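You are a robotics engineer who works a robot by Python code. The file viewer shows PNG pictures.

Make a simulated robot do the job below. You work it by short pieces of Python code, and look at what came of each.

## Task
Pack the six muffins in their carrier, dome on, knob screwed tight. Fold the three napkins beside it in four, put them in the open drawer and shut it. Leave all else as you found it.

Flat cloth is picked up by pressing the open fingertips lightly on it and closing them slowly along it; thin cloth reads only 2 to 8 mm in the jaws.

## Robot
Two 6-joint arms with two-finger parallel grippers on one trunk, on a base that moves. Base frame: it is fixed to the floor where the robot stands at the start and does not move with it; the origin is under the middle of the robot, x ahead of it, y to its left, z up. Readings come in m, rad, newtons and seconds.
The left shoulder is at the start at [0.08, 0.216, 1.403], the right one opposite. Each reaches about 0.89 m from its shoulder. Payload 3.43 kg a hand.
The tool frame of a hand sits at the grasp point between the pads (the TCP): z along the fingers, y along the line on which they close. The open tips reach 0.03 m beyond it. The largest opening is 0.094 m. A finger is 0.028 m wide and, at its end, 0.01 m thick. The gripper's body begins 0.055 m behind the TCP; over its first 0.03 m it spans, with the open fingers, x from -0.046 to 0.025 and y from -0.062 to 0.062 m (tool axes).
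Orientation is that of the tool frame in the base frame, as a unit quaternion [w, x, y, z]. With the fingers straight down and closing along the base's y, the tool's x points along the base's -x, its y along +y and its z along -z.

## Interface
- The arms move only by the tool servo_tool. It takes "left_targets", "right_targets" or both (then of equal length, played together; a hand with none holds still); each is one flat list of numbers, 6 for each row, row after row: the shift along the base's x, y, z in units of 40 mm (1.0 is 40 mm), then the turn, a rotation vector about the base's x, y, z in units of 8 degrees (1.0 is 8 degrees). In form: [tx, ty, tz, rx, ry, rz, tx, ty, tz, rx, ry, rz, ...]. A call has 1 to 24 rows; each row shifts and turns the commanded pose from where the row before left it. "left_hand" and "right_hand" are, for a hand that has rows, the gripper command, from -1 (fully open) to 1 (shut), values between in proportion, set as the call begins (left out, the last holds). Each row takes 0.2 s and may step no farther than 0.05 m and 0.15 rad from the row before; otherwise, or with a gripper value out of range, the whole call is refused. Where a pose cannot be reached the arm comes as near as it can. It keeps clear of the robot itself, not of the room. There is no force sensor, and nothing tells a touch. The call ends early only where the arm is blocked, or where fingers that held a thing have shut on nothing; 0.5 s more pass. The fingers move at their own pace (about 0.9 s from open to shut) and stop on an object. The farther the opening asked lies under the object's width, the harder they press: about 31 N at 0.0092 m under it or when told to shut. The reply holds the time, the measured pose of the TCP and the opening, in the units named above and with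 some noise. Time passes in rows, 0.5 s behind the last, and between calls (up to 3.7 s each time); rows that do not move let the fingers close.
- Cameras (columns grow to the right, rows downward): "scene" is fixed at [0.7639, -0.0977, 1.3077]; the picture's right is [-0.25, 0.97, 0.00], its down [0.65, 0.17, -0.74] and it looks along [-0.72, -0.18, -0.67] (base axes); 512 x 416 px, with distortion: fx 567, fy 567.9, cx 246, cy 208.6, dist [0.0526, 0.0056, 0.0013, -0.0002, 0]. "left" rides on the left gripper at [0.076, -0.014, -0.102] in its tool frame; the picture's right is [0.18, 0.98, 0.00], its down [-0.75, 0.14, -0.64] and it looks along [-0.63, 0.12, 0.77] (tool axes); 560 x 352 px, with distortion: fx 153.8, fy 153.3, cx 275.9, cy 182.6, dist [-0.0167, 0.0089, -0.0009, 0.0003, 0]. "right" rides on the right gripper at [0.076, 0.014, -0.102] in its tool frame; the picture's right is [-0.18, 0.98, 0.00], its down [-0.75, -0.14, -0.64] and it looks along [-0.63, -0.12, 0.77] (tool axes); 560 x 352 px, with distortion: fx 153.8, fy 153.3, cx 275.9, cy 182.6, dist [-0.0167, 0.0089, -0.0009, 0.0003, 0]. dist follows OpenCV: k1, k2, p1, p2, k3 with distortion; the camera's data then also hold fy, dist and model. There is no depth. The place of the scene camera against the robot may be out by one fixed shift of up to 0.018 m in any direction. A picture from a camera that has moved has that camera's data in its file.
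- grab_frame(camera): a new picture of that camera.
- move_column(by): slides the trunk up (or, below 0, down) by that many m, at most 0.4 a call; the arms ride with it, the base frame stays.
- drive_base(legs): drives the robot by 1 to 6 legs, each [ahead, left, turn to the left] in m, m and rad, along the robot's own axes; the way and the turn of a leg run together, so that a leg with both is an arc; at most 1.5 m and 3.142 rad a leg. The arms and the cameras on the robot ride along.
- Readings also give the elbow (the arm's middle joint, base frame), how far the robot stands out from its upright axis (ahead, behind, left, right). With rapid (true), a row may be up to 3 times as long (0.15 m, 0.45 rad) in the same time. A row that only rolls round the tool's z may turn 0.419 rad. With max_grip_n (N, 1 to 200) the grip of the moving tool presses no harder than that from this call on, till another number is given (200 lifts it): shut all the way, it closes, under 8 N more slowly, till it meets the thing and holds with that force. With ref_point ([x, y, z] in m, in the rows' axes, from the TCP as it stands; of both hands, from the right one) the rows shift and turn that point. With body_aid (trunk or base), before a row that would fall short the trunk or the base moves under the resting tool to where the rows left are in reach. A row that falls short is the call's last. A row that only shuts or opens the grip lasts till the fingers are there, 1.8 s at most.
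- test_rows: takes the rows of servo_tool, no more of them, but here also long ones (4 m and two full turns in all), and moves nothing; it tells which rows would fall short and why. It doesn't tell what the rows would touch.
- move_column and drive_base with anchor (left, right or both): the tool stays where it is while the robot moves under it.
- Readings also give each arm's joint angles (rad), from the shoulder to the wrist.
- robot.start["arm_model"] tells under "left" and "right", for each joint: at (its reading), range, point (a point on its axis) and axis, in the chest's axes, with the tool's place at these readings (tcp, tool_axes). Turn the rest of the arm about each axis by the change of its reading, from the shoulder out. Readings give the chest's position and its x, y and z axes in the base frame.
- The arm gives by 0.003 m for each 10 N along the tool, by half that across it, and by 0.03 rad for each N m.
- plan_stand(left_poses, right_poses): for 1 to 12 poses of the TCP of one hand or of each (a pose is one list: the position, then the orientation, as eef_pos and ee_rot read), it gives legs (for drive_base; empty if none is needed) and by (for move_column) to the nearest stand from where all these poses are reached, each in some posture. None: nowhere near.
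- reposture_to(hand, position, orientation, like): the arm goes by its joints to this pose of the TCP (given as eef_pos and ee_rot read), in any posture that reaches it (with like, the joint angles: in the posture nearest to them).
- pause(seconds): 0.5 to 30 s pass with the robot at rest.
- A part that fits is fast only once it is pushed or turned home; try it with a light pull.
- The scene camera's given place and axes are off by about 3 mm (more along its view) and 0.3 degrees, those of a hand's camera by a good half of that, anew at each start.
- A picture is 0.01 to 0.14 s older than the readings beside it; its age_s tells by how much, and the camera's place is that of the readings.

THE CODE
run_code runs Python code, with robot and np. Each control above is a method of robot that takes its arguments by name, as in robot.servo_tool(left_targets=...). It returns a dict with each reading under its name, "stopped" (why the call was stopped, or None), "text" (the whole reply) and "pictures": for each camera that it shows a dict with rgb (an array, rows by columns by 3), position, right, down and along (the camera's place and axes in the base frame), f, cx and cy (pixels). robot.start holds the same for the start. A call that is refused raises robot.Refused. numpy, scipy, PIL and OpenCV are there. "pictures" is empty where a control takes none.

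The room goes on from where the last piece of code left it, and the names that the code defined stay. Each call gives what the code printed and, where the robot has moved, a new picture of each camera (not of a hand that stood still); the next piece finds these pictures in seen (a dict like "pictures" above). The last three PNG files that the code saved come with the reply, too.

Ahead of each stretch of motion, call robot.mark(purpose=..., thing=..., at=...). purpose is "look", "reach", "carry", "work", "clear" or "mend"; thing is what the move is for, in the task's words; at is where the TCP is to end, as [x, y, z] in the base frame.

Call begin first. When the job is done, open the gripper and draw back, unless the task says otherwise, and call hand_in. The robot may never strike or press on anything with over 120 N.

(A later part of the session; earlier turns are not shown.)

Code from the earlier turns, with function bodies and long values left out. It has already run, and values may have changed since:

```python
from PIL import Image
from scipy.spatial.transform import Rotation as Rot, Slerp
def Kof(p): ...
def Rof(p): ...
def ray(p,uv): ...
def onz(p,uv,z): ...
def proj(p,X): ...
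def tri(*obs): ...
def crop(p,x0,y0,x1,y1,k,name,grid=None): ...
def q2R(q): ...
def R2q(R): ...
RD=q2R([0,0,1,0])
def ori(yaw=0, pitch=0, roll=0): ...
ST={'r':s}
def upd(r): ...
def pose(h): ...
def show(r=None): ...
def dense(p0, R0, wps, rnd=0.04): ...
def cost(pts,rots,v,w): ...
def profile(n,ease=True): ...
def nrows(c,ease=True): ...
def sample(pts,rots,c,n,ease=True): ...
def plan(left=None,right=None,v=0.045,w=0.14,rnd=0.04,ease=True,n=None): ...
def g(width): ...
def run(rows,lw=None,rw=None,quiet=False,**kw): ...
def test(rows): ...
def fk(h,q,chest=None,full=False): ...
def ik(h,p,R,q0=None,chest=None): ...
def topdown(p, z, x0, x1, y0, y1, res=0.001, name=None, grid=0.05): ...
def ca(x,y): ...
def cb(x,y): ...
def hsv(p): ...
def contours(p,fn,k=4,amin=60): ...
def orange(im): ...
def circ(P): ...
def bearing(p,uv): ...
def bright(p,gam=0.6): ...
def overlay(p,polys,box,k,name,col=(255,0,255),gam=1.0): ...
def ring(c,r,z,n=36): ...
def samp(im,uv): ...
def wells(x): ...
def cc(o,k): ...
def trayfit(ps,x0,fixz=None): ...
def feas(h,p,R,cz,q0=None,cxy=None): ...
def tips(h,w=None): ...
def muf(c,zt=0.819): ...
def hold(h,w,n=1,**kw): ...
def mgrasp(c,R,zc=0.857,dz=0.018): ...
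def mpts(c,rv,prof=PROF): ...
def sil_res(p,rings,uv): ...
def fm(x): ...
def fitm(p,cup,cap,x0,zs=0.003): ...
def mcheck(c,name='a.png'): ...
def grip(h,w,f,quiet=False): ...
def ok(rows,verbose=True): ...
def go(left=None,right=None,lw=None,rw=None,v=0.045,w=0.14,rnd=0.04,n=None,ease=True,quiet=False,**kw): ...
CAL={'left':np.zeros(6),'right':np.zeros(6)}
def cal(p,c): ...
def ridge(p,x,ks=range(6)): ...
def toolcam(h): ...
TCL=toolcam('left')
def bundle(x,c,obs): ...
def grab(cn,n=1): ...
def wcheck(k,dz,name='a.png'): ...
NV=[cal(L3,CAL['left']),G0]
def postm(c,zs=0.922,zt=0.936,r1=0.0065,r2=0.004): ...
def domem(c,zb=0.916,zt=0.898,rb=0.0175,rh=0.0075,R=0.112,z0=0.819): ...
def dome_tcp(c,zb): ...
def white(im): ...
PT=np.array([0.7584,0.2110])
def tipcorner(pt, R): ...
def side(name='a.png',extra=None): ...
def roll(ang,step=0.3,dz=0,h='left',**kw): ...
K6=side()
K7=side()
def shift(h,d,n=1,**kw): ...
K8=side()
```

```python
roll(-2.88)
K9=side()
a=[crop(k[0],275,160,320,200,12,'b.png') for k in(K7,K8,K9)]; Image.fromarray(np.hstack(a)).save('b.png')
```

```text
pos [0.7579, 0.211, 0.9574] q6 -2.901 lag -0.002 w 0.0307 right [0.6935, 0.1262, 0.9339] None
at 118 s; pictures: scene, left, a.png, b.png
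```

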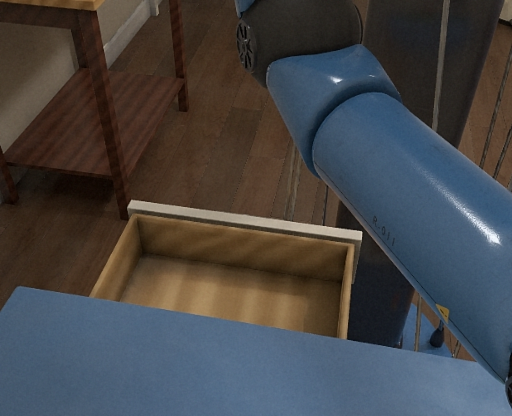

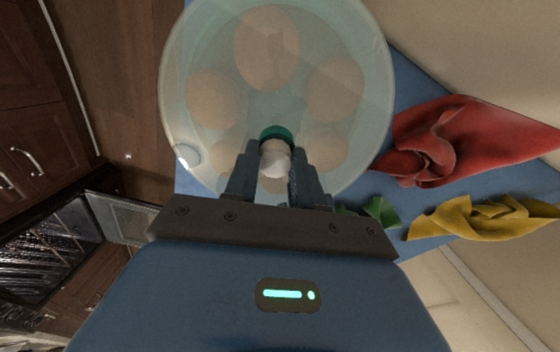

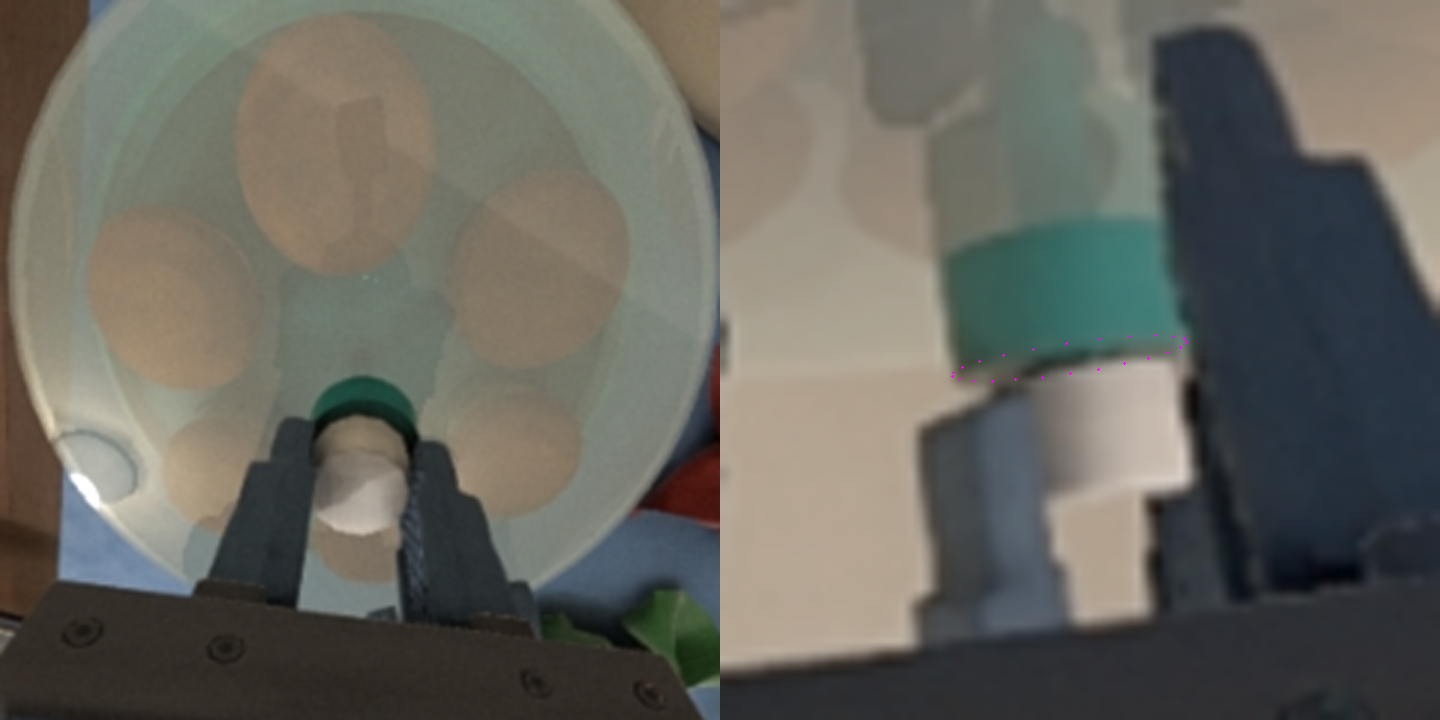

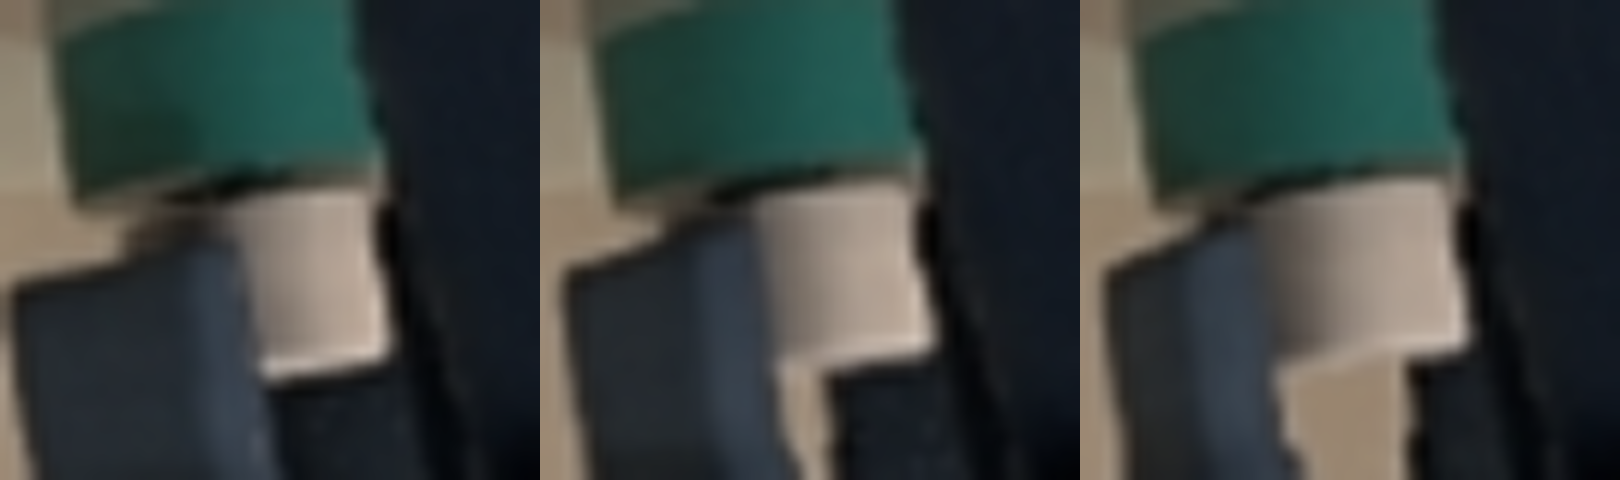

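```python
hold('left',0.044,1,quiet=True)
roll(np.radians(330),step=0.41)
grip('left',0.0,31)
for i in range(2):
    r=roll(-1.92)
    if r['stopped'] or r['left_width']>0.0311: break
K10=side()
a=[crop(k[0],275,160,320,200,12,'b.png') for k in(K8,K9,K10)]; Image.fromarray(np.hstack(a)).save('b.png')
```

```text
pos [0.7584, 0.2113, 0.9557] q6 2.862 lag 0.0034 w 0.0437 right [0.6935, 0.1262, 0.934] None
width 0.0304
pos [0.7581, 0.2112, 0.9555] q6 0.935 lag -0.007 w 0.0304 right [0.6935, 0.1263, 0.934] None
pos [0.7582, 0.2114, 0.9551] q6 -0.981 lag 0.004 w 0.0304 right [0.6936, 0.1263, 0.9339] None
at 127 s; pictures: scene, left, a.png, b.png
```

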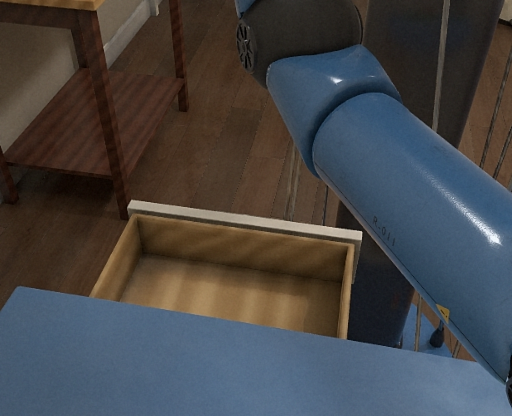

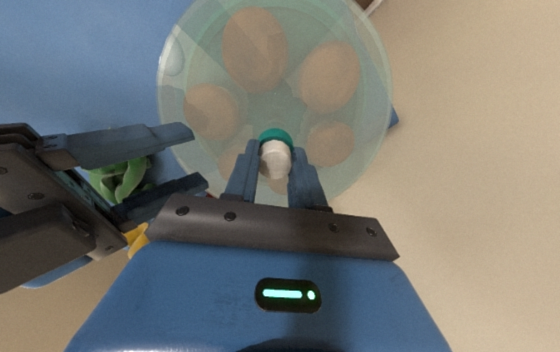

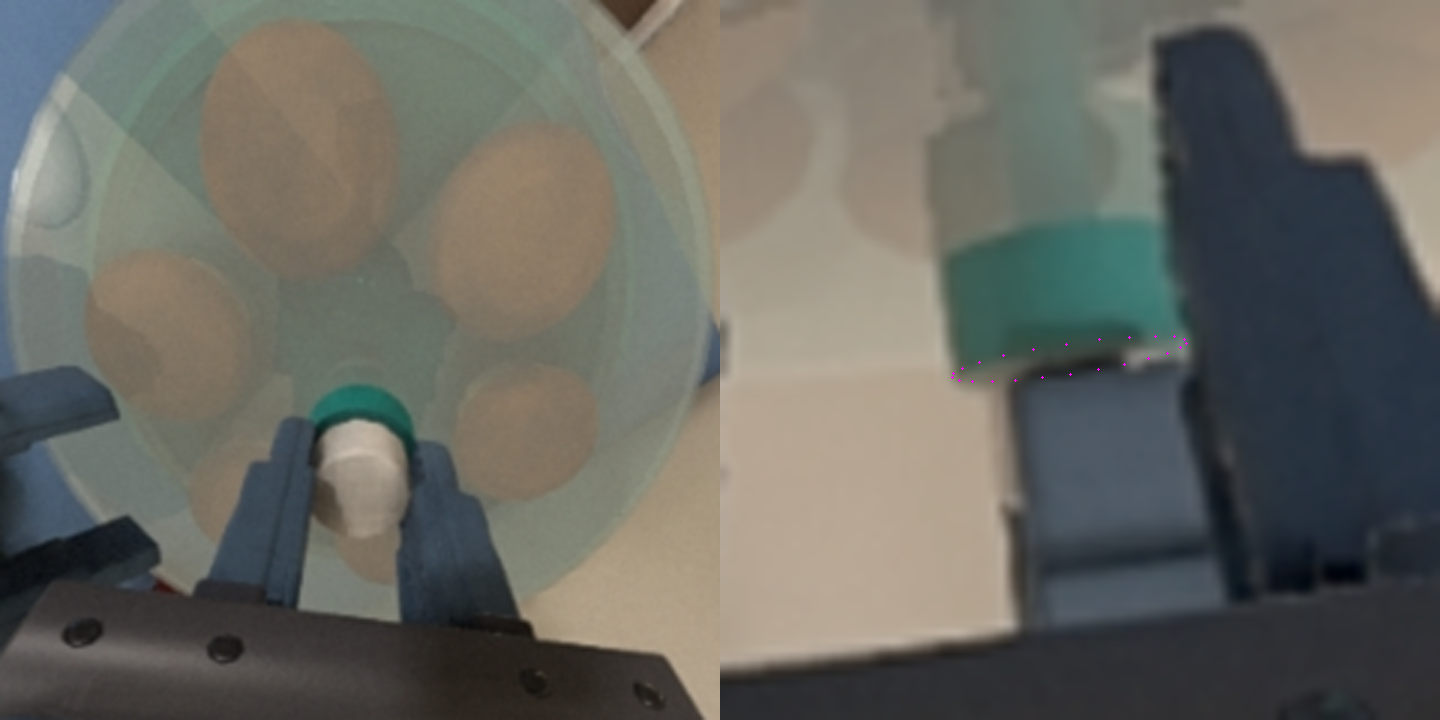

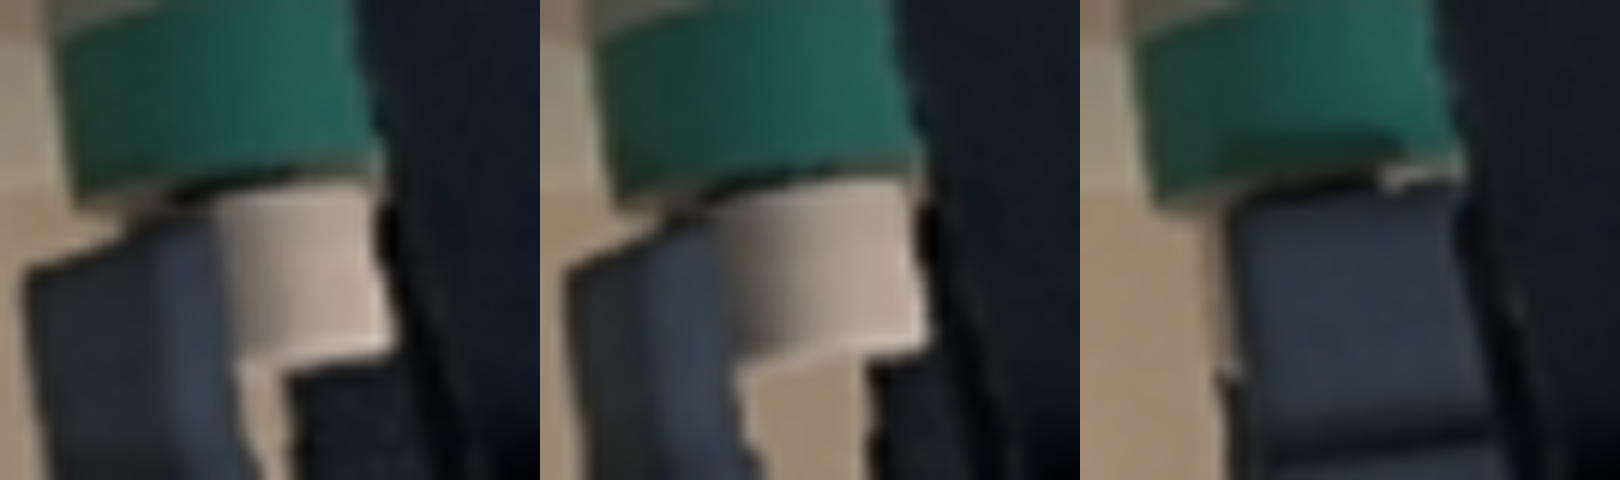

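```python
ims=[crop(K10[1],250,130,300,185,7,'b.png')]
for i in range(3):
    r=roll(-0.64,step=0.22)
    ims.append(crop(grab('left',3),250,130,300,185,7,'b.png'))
    if r['stopped'] or r['left_width']>0.0311: break
Image.fromarray(np.hstack(ims)).save('c.png')
K11=side()
a=[crop(k[0],275,160,320,200,12,'b.png') for k in(K8,K9,K11)]; Image.fromarray(np.hstack(a)).save('b.png')
```

```text
pos [0.7583, 0.2114, 0.955] q6 -1.625 lag -0.004 w 0.0304 right [0.6936, 0.1264, 0.934] None
pos [0.7584, 0.2113, 0.9548] q6 -2.264 lag 0.001 w 0.0304 right [0.6937, 0.1264, 0.9339] None
pos [0.7584, 0.2113, 0.9547] q6 -2.901 lag 0.003 w 0.0304 right [0.6937, 0.1264, 0.9339] None
at 131 s; pictures: scene, left, c.png, a.png, b.png
```

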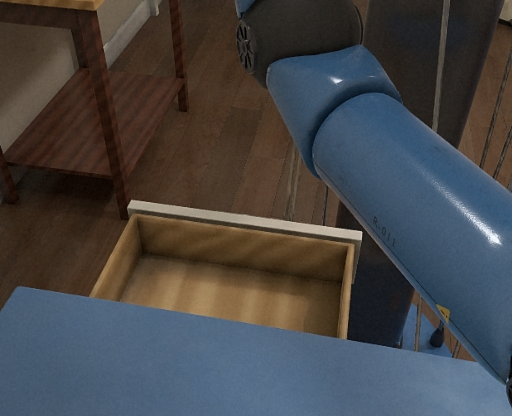

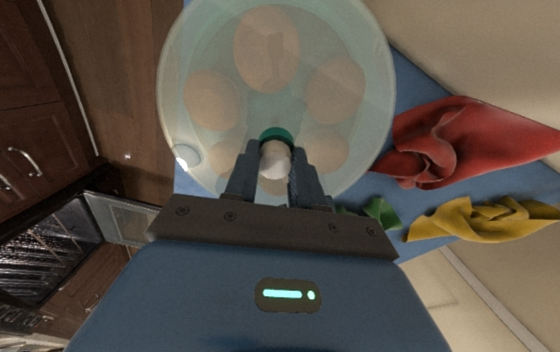

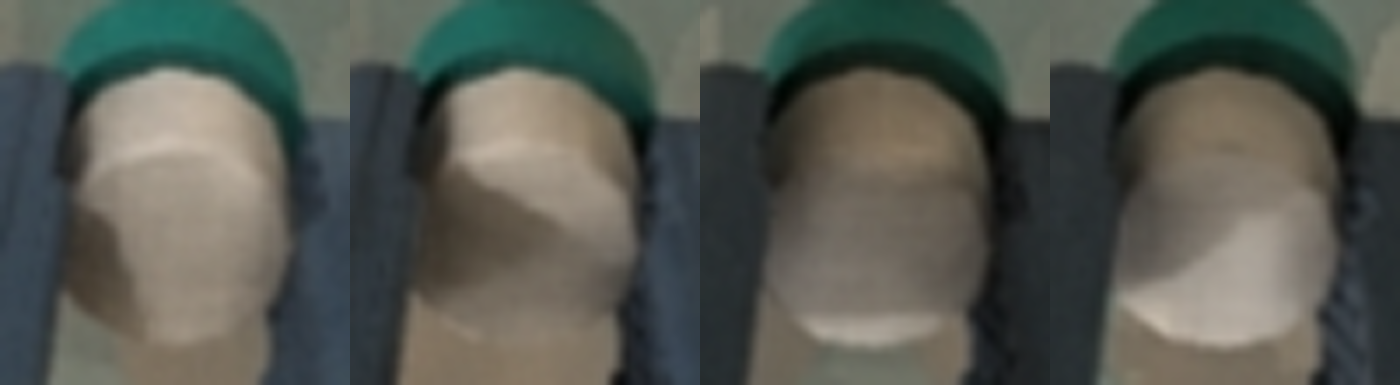

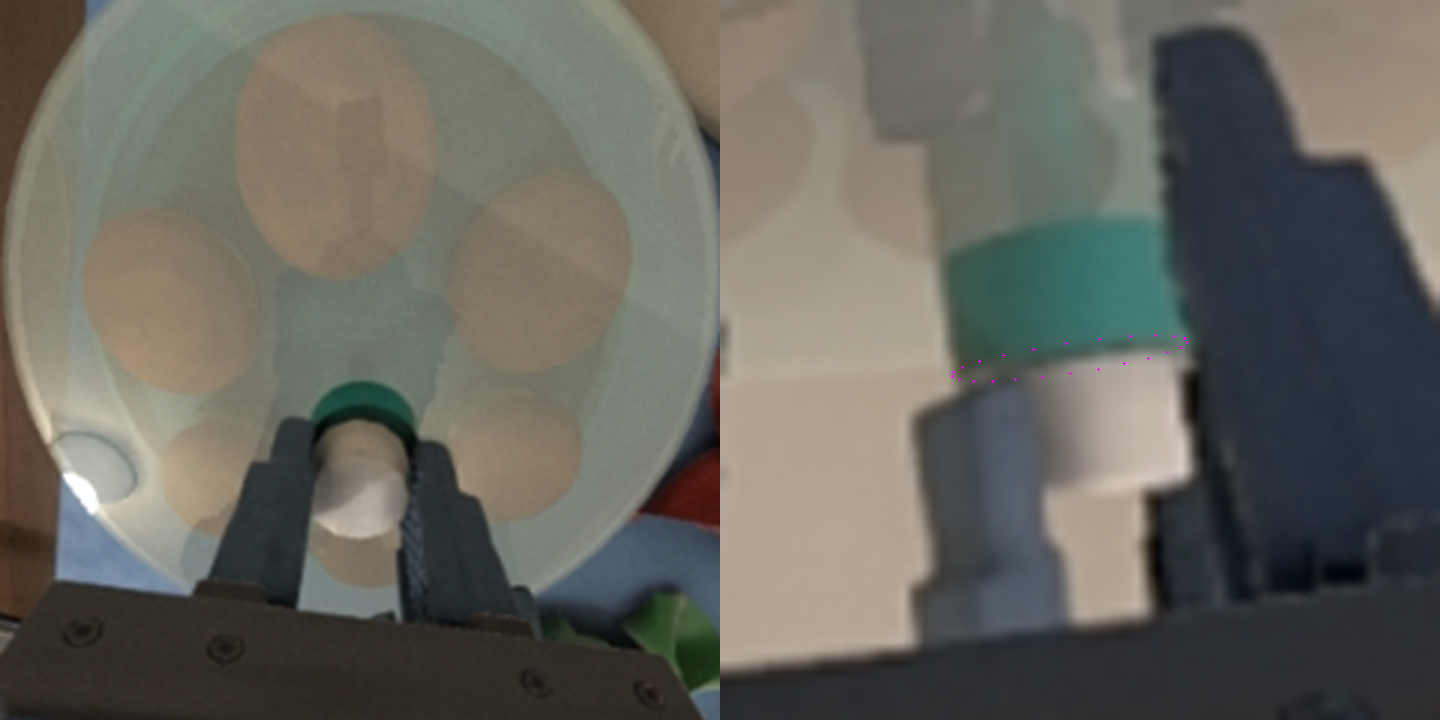

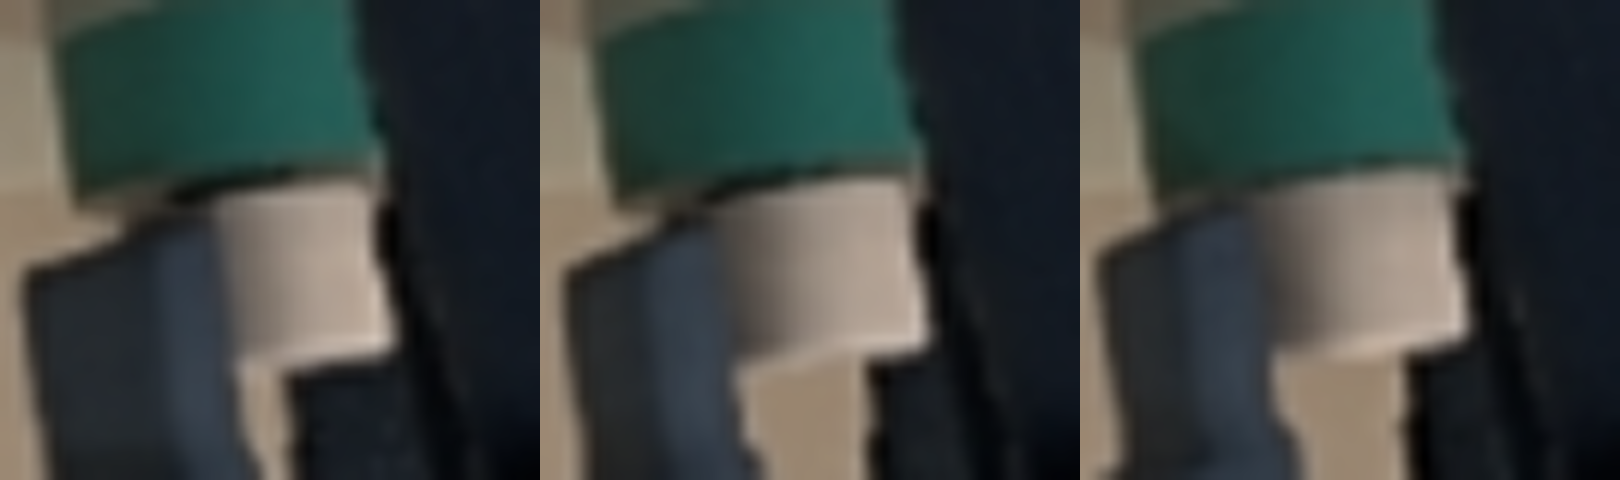

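```python
hold('left',0.044,1,quiet=True)
roll(np.radians(330),step=0.41)
grip('left',0.0,31)
def yawl(): 
    p,R=pose('left'); return round((R*RD.inv()).as_euler('ZYX',degrees=True)[0],2)
ims=[crop(grab('left',3),250,130,300,185,6,'b.png')]; print(yawl())
for i in range(3):
    r=roll(-0.65,step=0.22); print(yawl())
    ims.append(crop(grab('left',3),250,130,300,185,6,'b.png'))
    if r['stopped'] or r['left_width']>0.0311: break
Image.fromarray(np.hstack(ims)).save('c.png')
K12=side()
```

```text
pos [0.7579, 0.2106, 0.9554] q6 2.859 lag 0.0004 w 0.0434 right [0.6937, 0.1264, 0.9339] None
width 0.0307
167.71
pos [0.7579, 0.2115, 0.9551] q6 2.21 lag -0.004 w 0.0307 right [0.6936, 0.1265, 0.9339] None
130.31
pos [0.7582, 0.2117, 0.9549] q6 1.555 lag -0.005 w 0.0307 right [0.6937, 0.1265, 0.9339] None
92.75
pos [0.7584, 0.2116, 0.9548] q6 0.908 lag 0.003 w 0.0307 right [0.6937, 0.1265, 0.9339] None
55.69
at 140 s; pictures: scene, left, b.png, c.png, a.png
```

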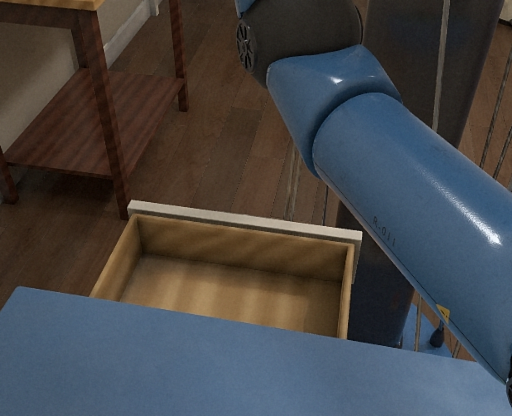

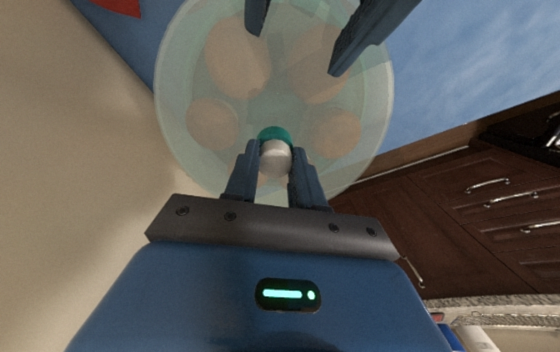

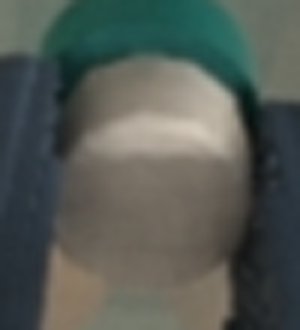

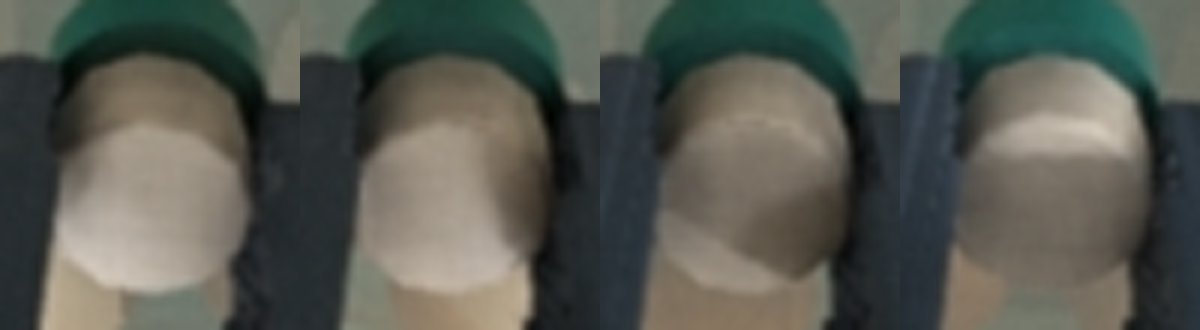

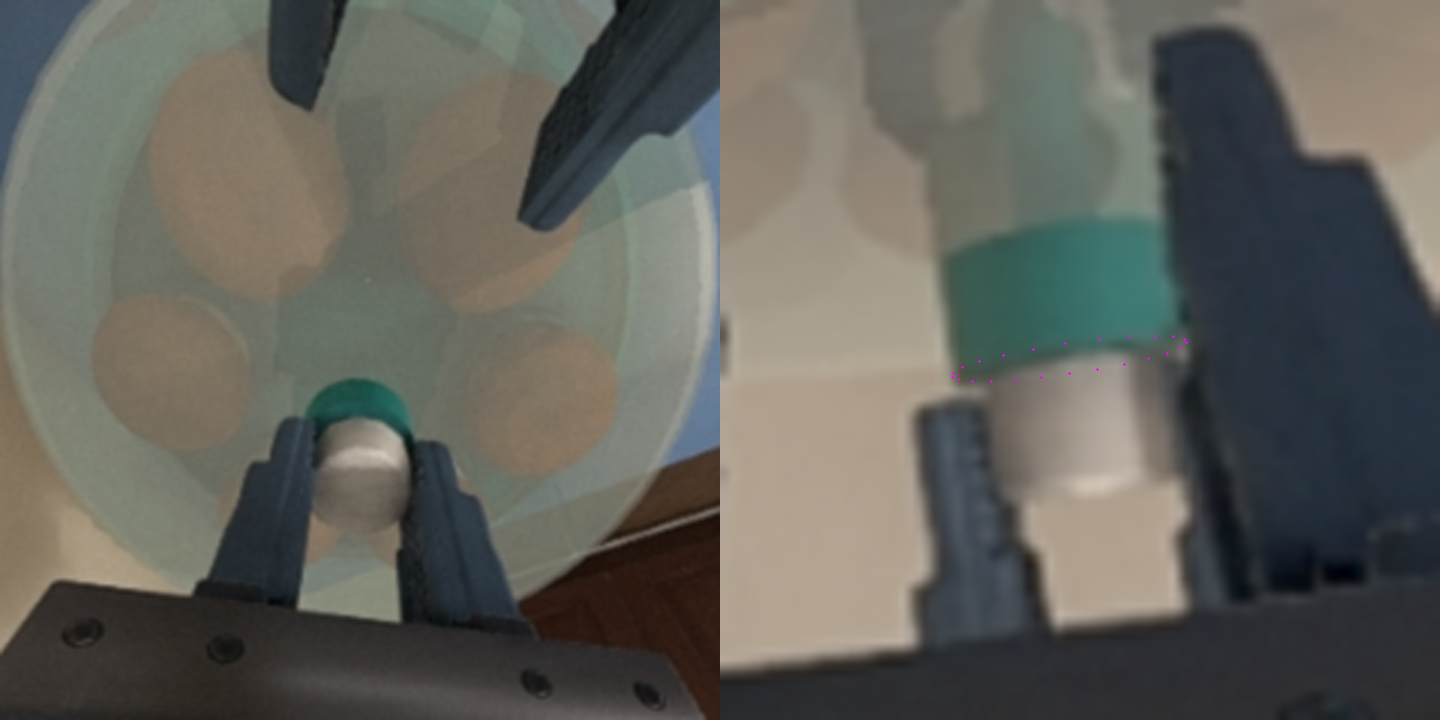

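```python
ims=[ims[-1]]; y0=yawl(); cmd=y0
for i in range(3):
    r=roll(-0.7,step=0.235); cmd-=np.degrees(0.7); print(yawl(),'lag deg',round(yawl()-cmd,2))
    ims.append(crop(grab('left',3),250,130,300,185,6,'b.png'))
    if r['stopped'] or r['left_width']>0.0311 or yawl()-cmd>0.55: break
Image.fromarray(np.hstack(ims)).save('c.png')
K13=side()
```

```text
pos [0.7586, 0.2114, 0.9547] q6 0.202 lag -0.006 w 0.0307 right [0.6937, 0.1265, 0.9339] None
15.29 lag deg -0.29
pos [0.7586, 0.2111, 0.9545] q6 -0.494 lag 0.004 w 0.0307 right [0.6937, 0.1265, 0.9339] None
-24.71 lag deg -0.19
pos [0.7584, 0.2109, 0.9544] q6 -1.189 lag 0.005 w 0.0304 right [0.6938, 0.1265, 0.9339] None
-64.52 lag deg 0.11
at 143 s; pictures: scene, left, b.png, c.png, a.png
```

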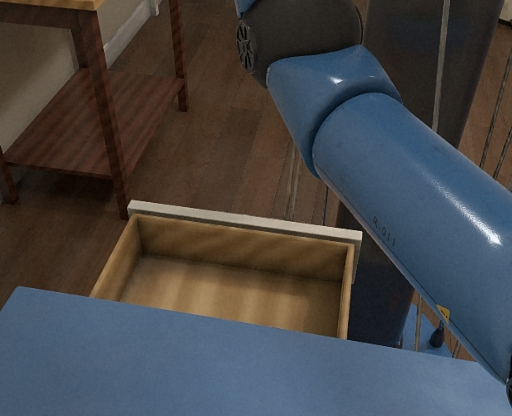

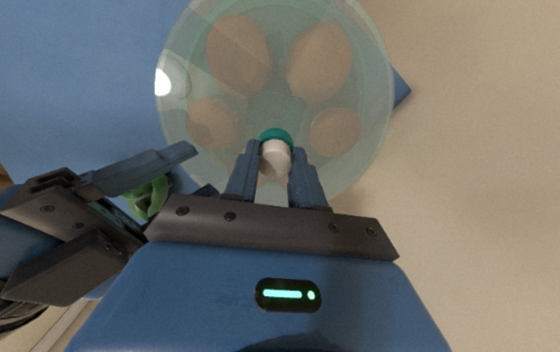

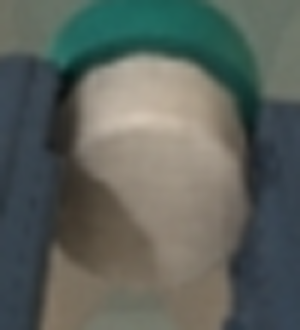

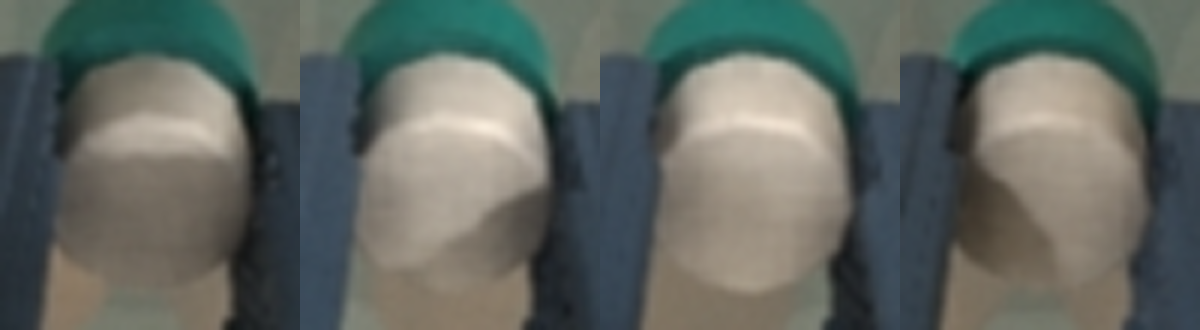

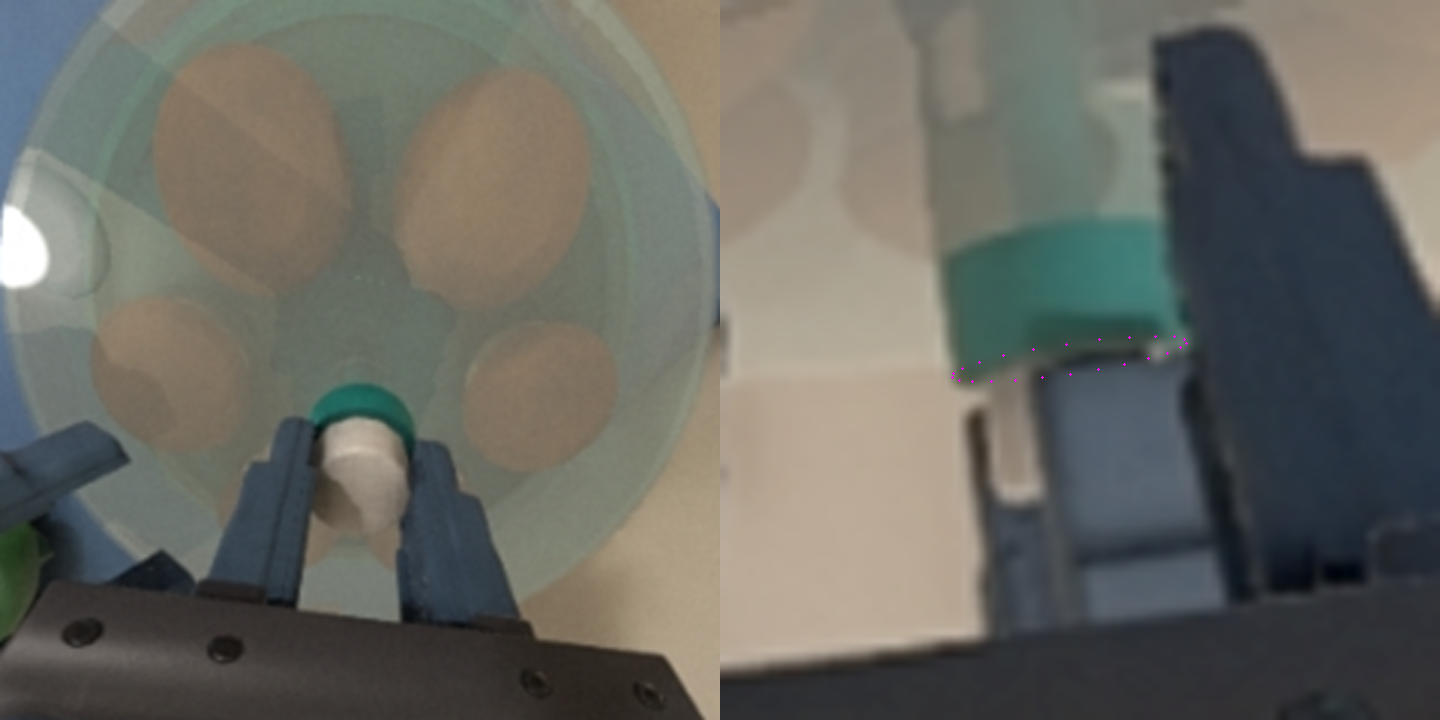

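```python
ims=[ims[-1]]
def camyaw(p):
    R=Rot.from_matrix(Rof(p)@Rof(cal(TCL,CAL['left'])).T); return (R*RD.inv()).as_euler('ZYX',degrees=True)[0]
print('cam yaw',camyaw(K13[1]),'cmd',cmd)
for i in range(2):
    r=roll(-0.7,step=0.18); cmd-=np.degrees(0.7); G=grab('left',6); print(yawl(),'lag deg',round(yawl()-cmd,2),round(camyaw(G)-cmd,2))
    ims.append(crop(G,250,130,300,185,6,'b.png'))
    if r['stopped'] or r['left_width']>0.0311 or yawl()-cmd>0.55: break
Image.fromarray(np.hstack(ims)).save('c.png')
K14=side()
```

```text
cam yaw -64.51210729296496 cmd -64.63113697747286
pos [0.7582, 0.2109, 0.9543] q6 -1.89 lag -0.001 w 0.0304 right [0.6938, 0.1265, 0.9339] None
-104.7 lag deg 0.04 0.04
pos [0.758, 0.211, 0.9541] q6 -2.59 lag 0.0 w 0.0304 right [0.6938, 0.1265, 0.9339] None
-144.83 lag deg 0.02 0.07
at 145 s; pictures: scene, left, b.png, c.png, a.png
```

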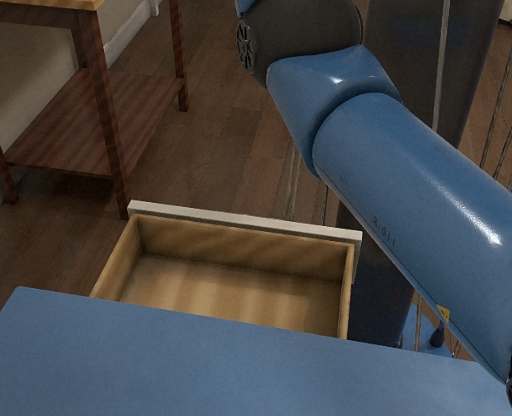

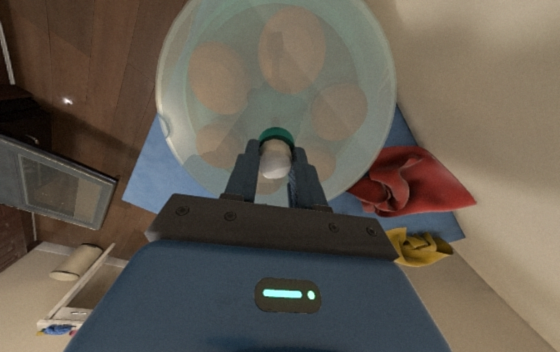

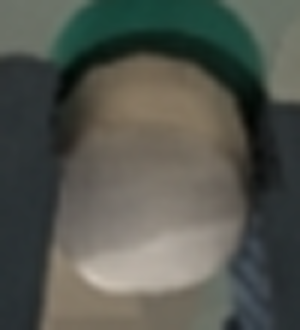

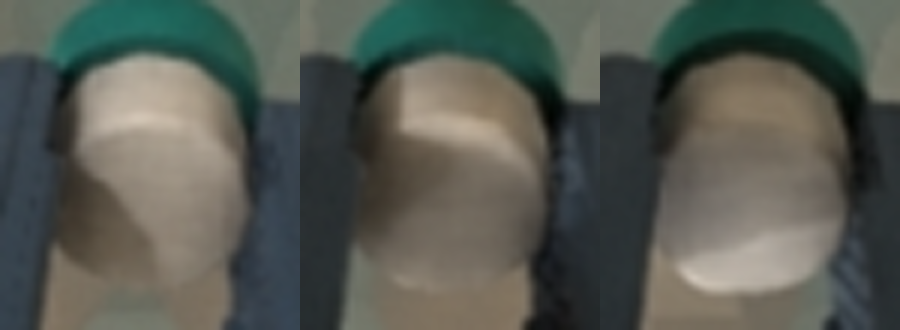

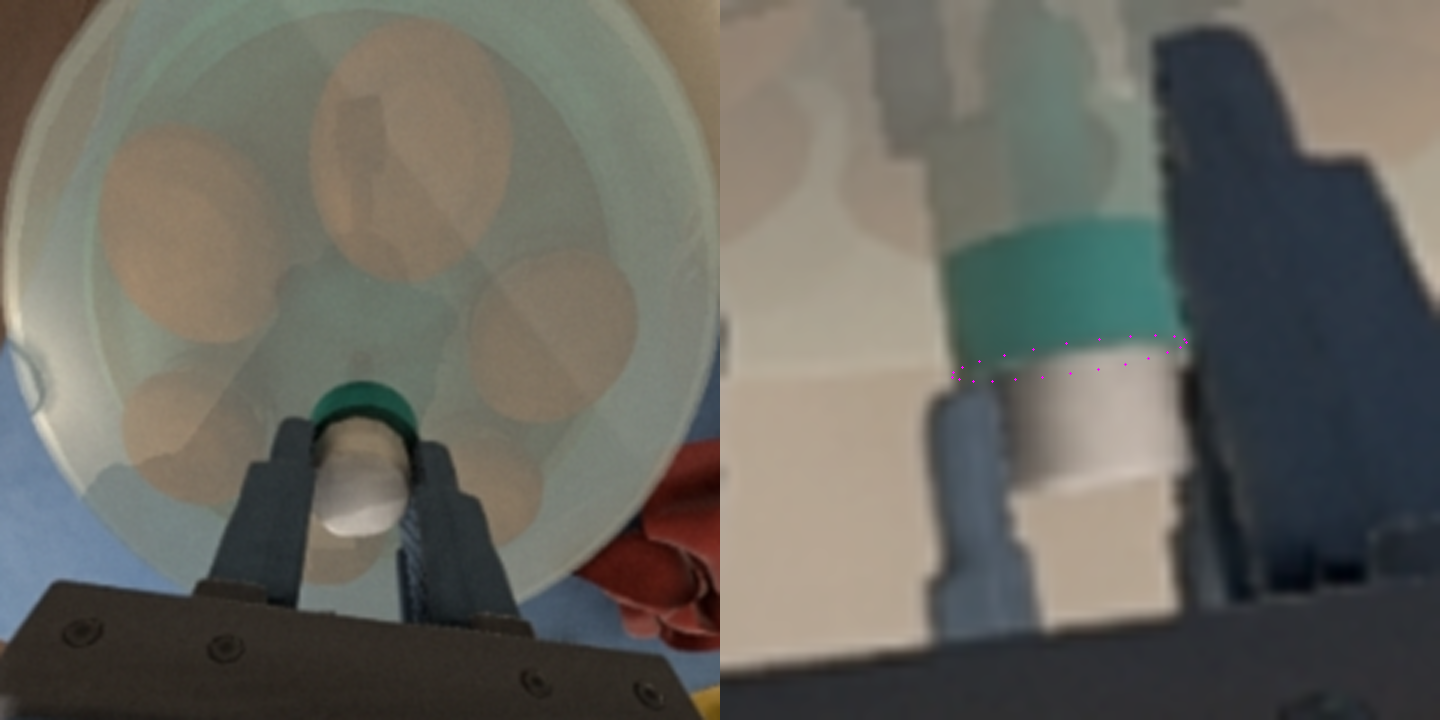

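```python
r=roll(-0.33,step=0.17); cmd-=np.degrees(0.33); print('lag',round(yawl()-cmd,2),r['left_eef_pos'])
if yawl()-cmd<0.5:
    hold('left',0.044,1,quiet=True)
    roll(np.radians(330),step=0.41); cmd+=330
    grip('left',0.0,31)
    ims=[crop(grab('left',4),250,130,300,185,6,'b.png')]; print('lag',round(yawl()-cmd,2))
    for i in range(3):
        r=roll(-0.7,step=0.18); cmd-=np.degrees(0.7); G=grab('left',4); print(yawl(),'lag deg',round(yawl()-cmd,2))
        ims.append(crop(G,250,130,300,185,6,'b.png'))
        if r['stopped'] or r['left_width']>0.0311 or yawl()-cmd>0.5: break
    Image.fromarray(np.hstack(ims)).save('c.png')
K15=side()
```

```text
pos [0.7579, 0.2112, 0.9541] q6 -2.923 lag -0.003 w 0.0304 right [0.6938, 0.1265, 0.9339] None
lag -0.15 [0.7579, 0.2112, 0.9541]
pos [0.7577, 0.2112, 0.9555] q6 2.841 lag 0.0064 w 0.0434 right [0.6936, 0.1264, 0.9339] None
width 0.0307
lag 0.2
pos [0.7578, 0.2118, 0.9554] q6 2.131 lag -0.012 w 0.0307 right [0.6935, 0.1264, 0.9339] None
125.74 lag deg -0.4
pos [0.7582, 0.2119, 0.9552] q6 1.438 lag 0.007 w 0.0307 right [0.6935, 0.1264, 0.9339] None
86.11 lag deg 0.08
pos [0.7578, 0.2108, 0.9556] q6 0.744 lag 0.006 w 0.031 right [0.6935, 0.1264, 0.9339] None
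46.31 lag deg 0.38
at 156 s; pictures: scene, left, b.png, c.png, a.png
```

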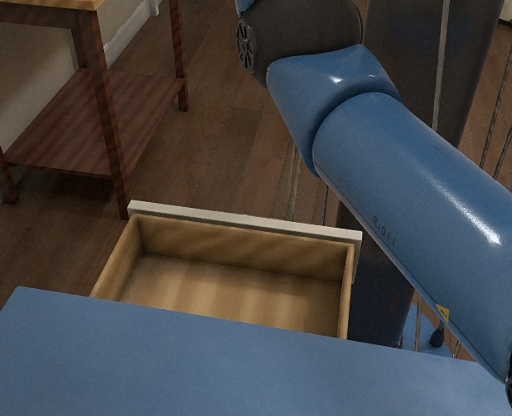

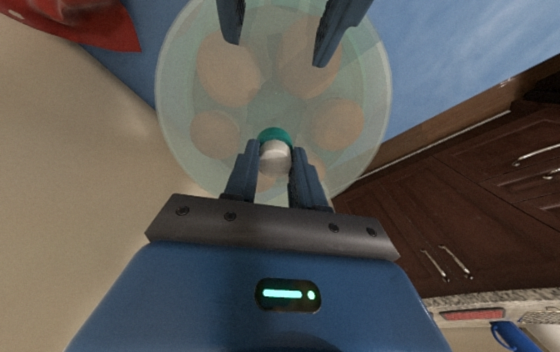

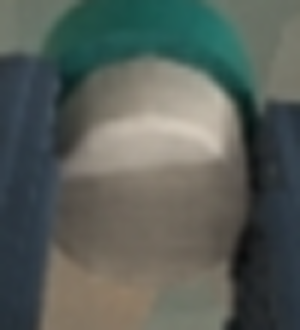

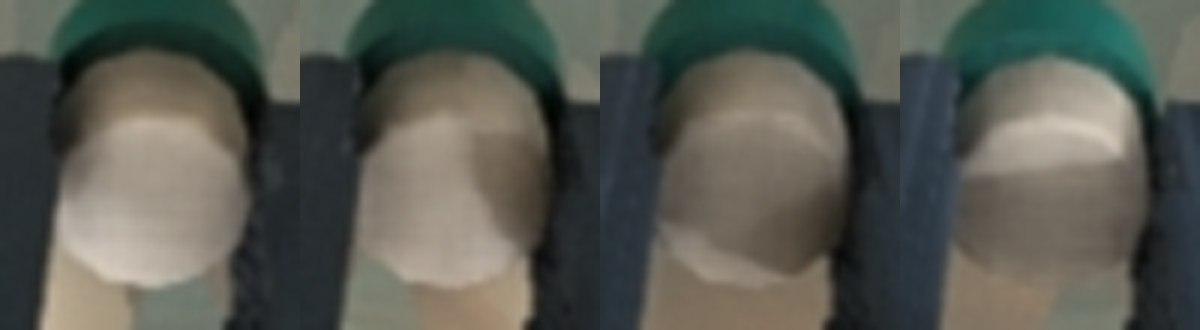

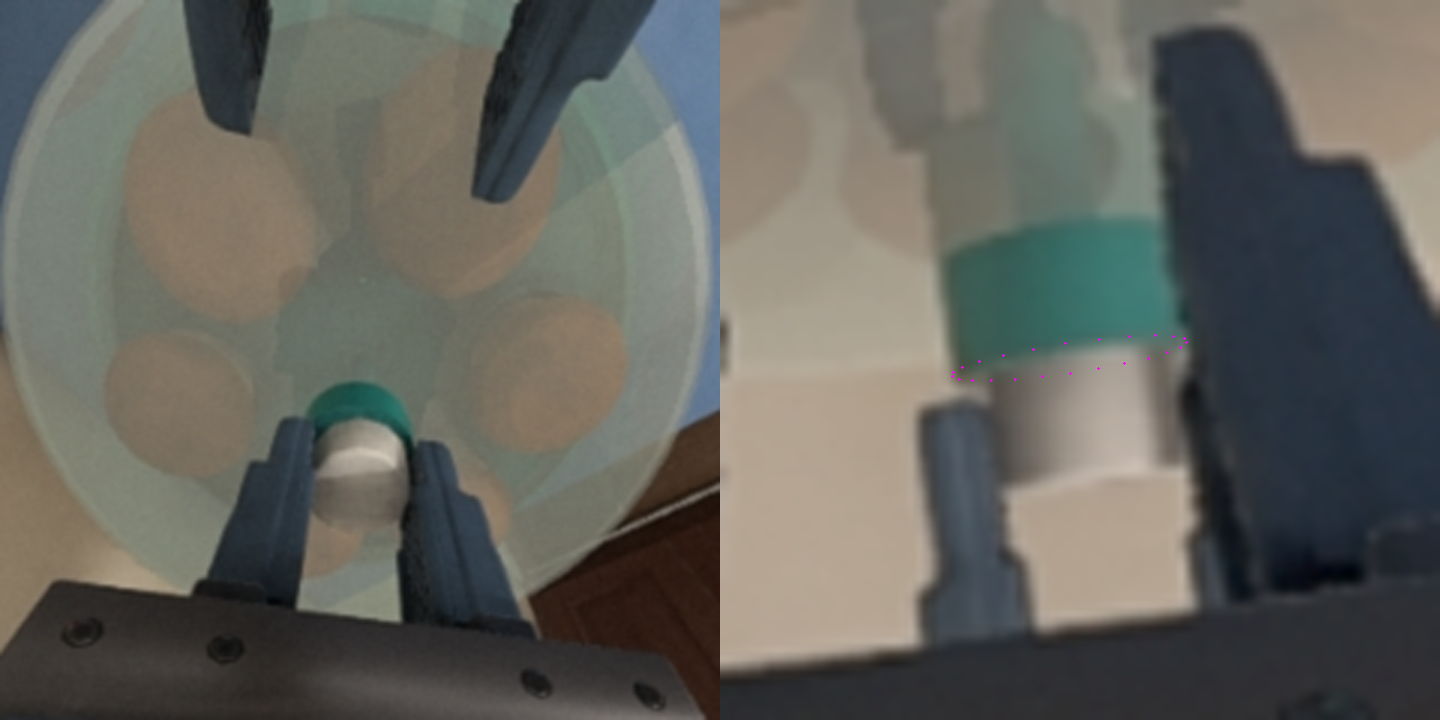

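```python
A0=grab('left',8); B0=grab('right',8)
r=roll(-0.262,step=0.09); cmd-=15.01; print('lag',round(yawl()-cmd,2))
A1=grab('left',8); B1=grab('right',8)
def knobtop(p):
    return topdown(p,0.9415,PT[0]-0.025,PT[0]+0.025,PT[1]-0.025,PT[1]+0.025,0.0001,grid=None)
Image.fromarray(np.hstack([knobtop(A0),knobtop(A1)])).save('a.png')
Image.fromarray(np.hstack([crop(A0,250,130,300,185,11,'b.png'),crop(A1,250,130,300,185,11,'b.png')])).save('b.png')
Image.fromarray(np.hstack([crop(B0,190,10,400,200,3,'c.png'),crop(B1,190,10,400,200,3,'c.png')])).save('c.png')
```

```text
pos [0.7579, 0.2111, 0.9556] q6 0.483 lag 0.001 w 0.031 right [0.6935, 0.1264, 0.9339] None
lag 0.51
at 157 s; pictures: scene, left, a.png, b.png, c.png
```

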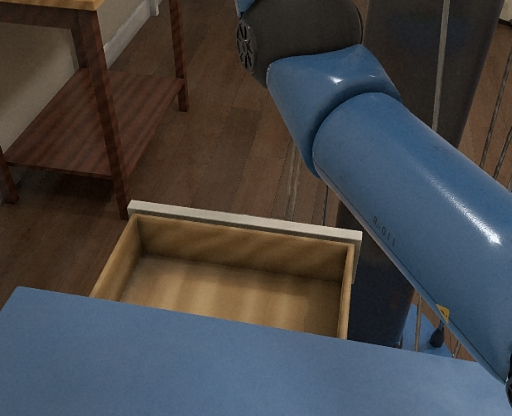

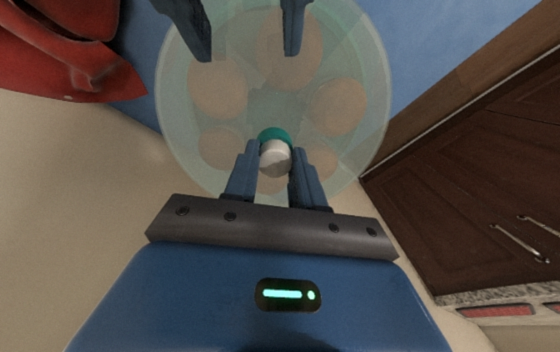

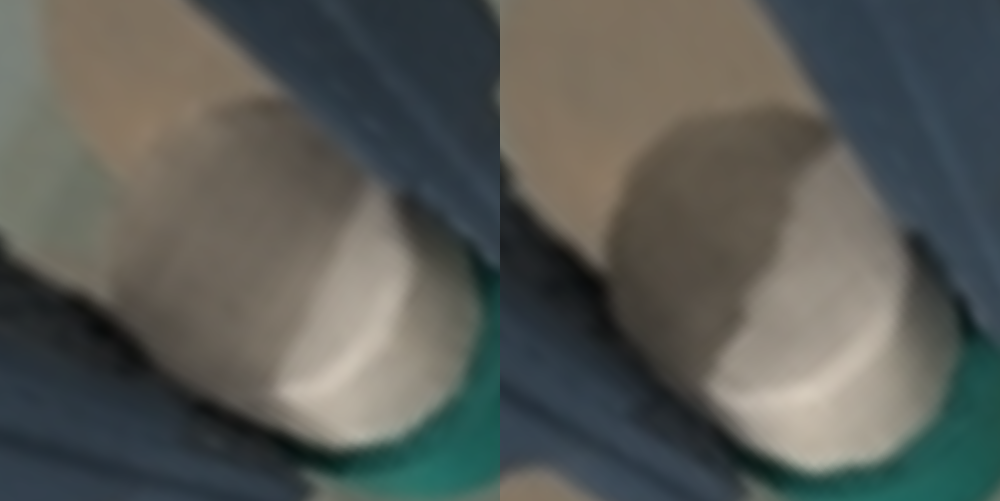

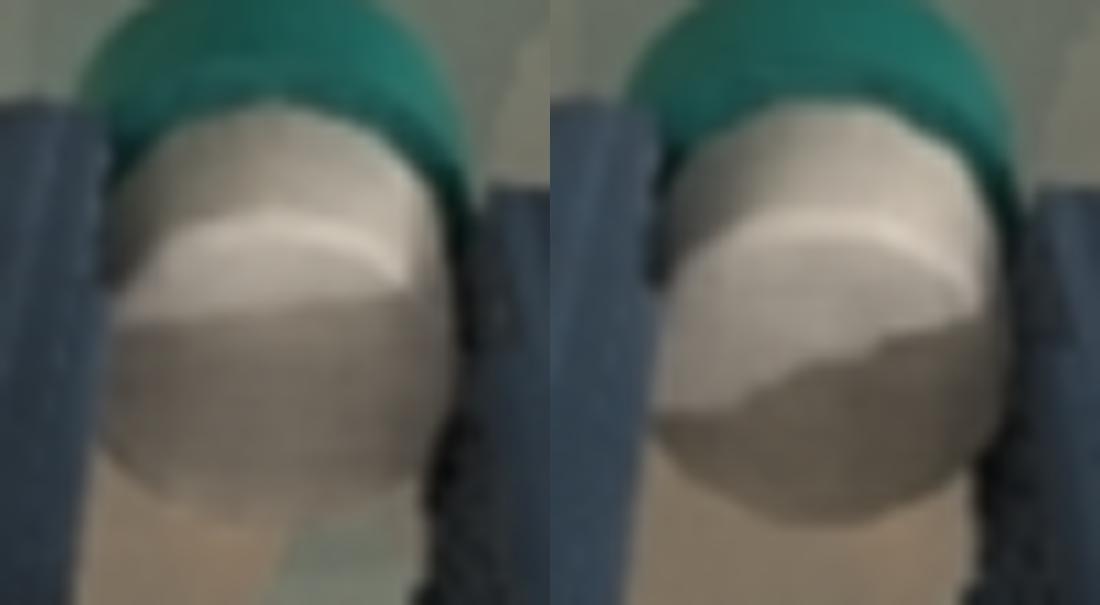

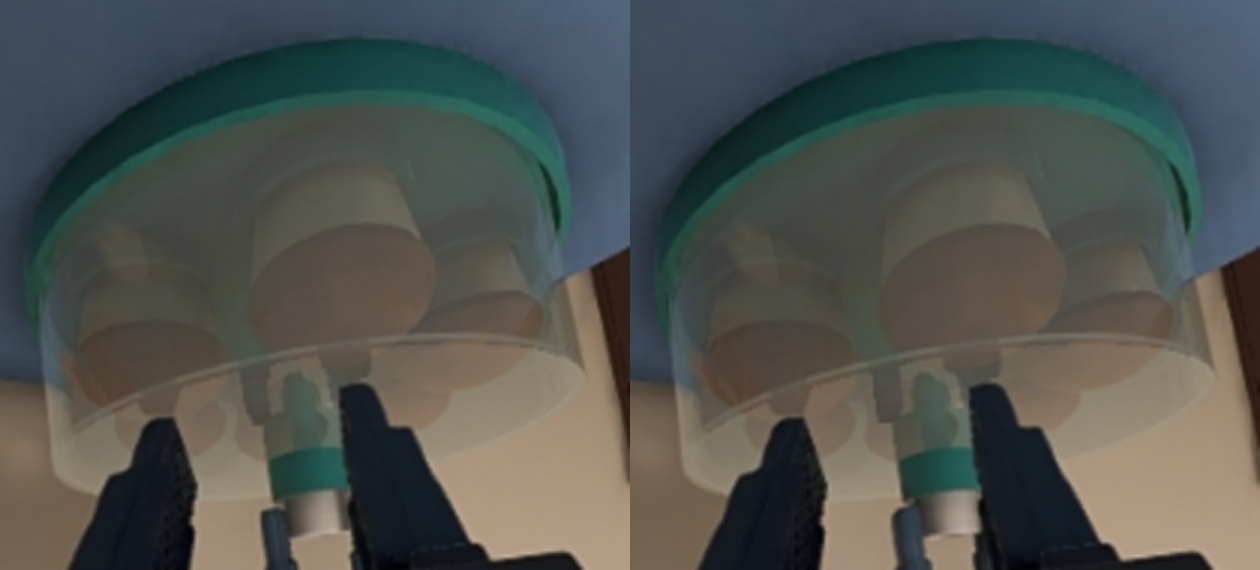

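```python
shift('left',[0,0,0.0025])
B2=grab('right',6)
hold('left',0.046,1,max_grip_n=200)
B3=grab('right',6)
Image.fromarray(np.hstack([crop(k,270,155,320,200,10,'b.png') for k in(B1,B2,B3)])).save('b.png')
```

```text
left [0.7579, 0.2111, 0.9556] w 0.031 None
t 158.2 stopped None
  left [0.758, 0.2112, 0.9589] ypr [30.9 -0.1 -0.1] w 0.0459 q [0.068, 0.639, 0.0, 1.086, 0.002, -1.726, 0.475] elb [0.439, 0.191, 1.152]
  right [0.6935, 0.1264, 0.9339] ypr [45.2 45.3 -0.1] w 0.0496 q [-0.616, 0.375, 0.0, 1.251, 0.164, -0.852, -0.234] elb [0.329, -0.16, 1.097]
at 158 s; pictures: scene, left, b.png
```

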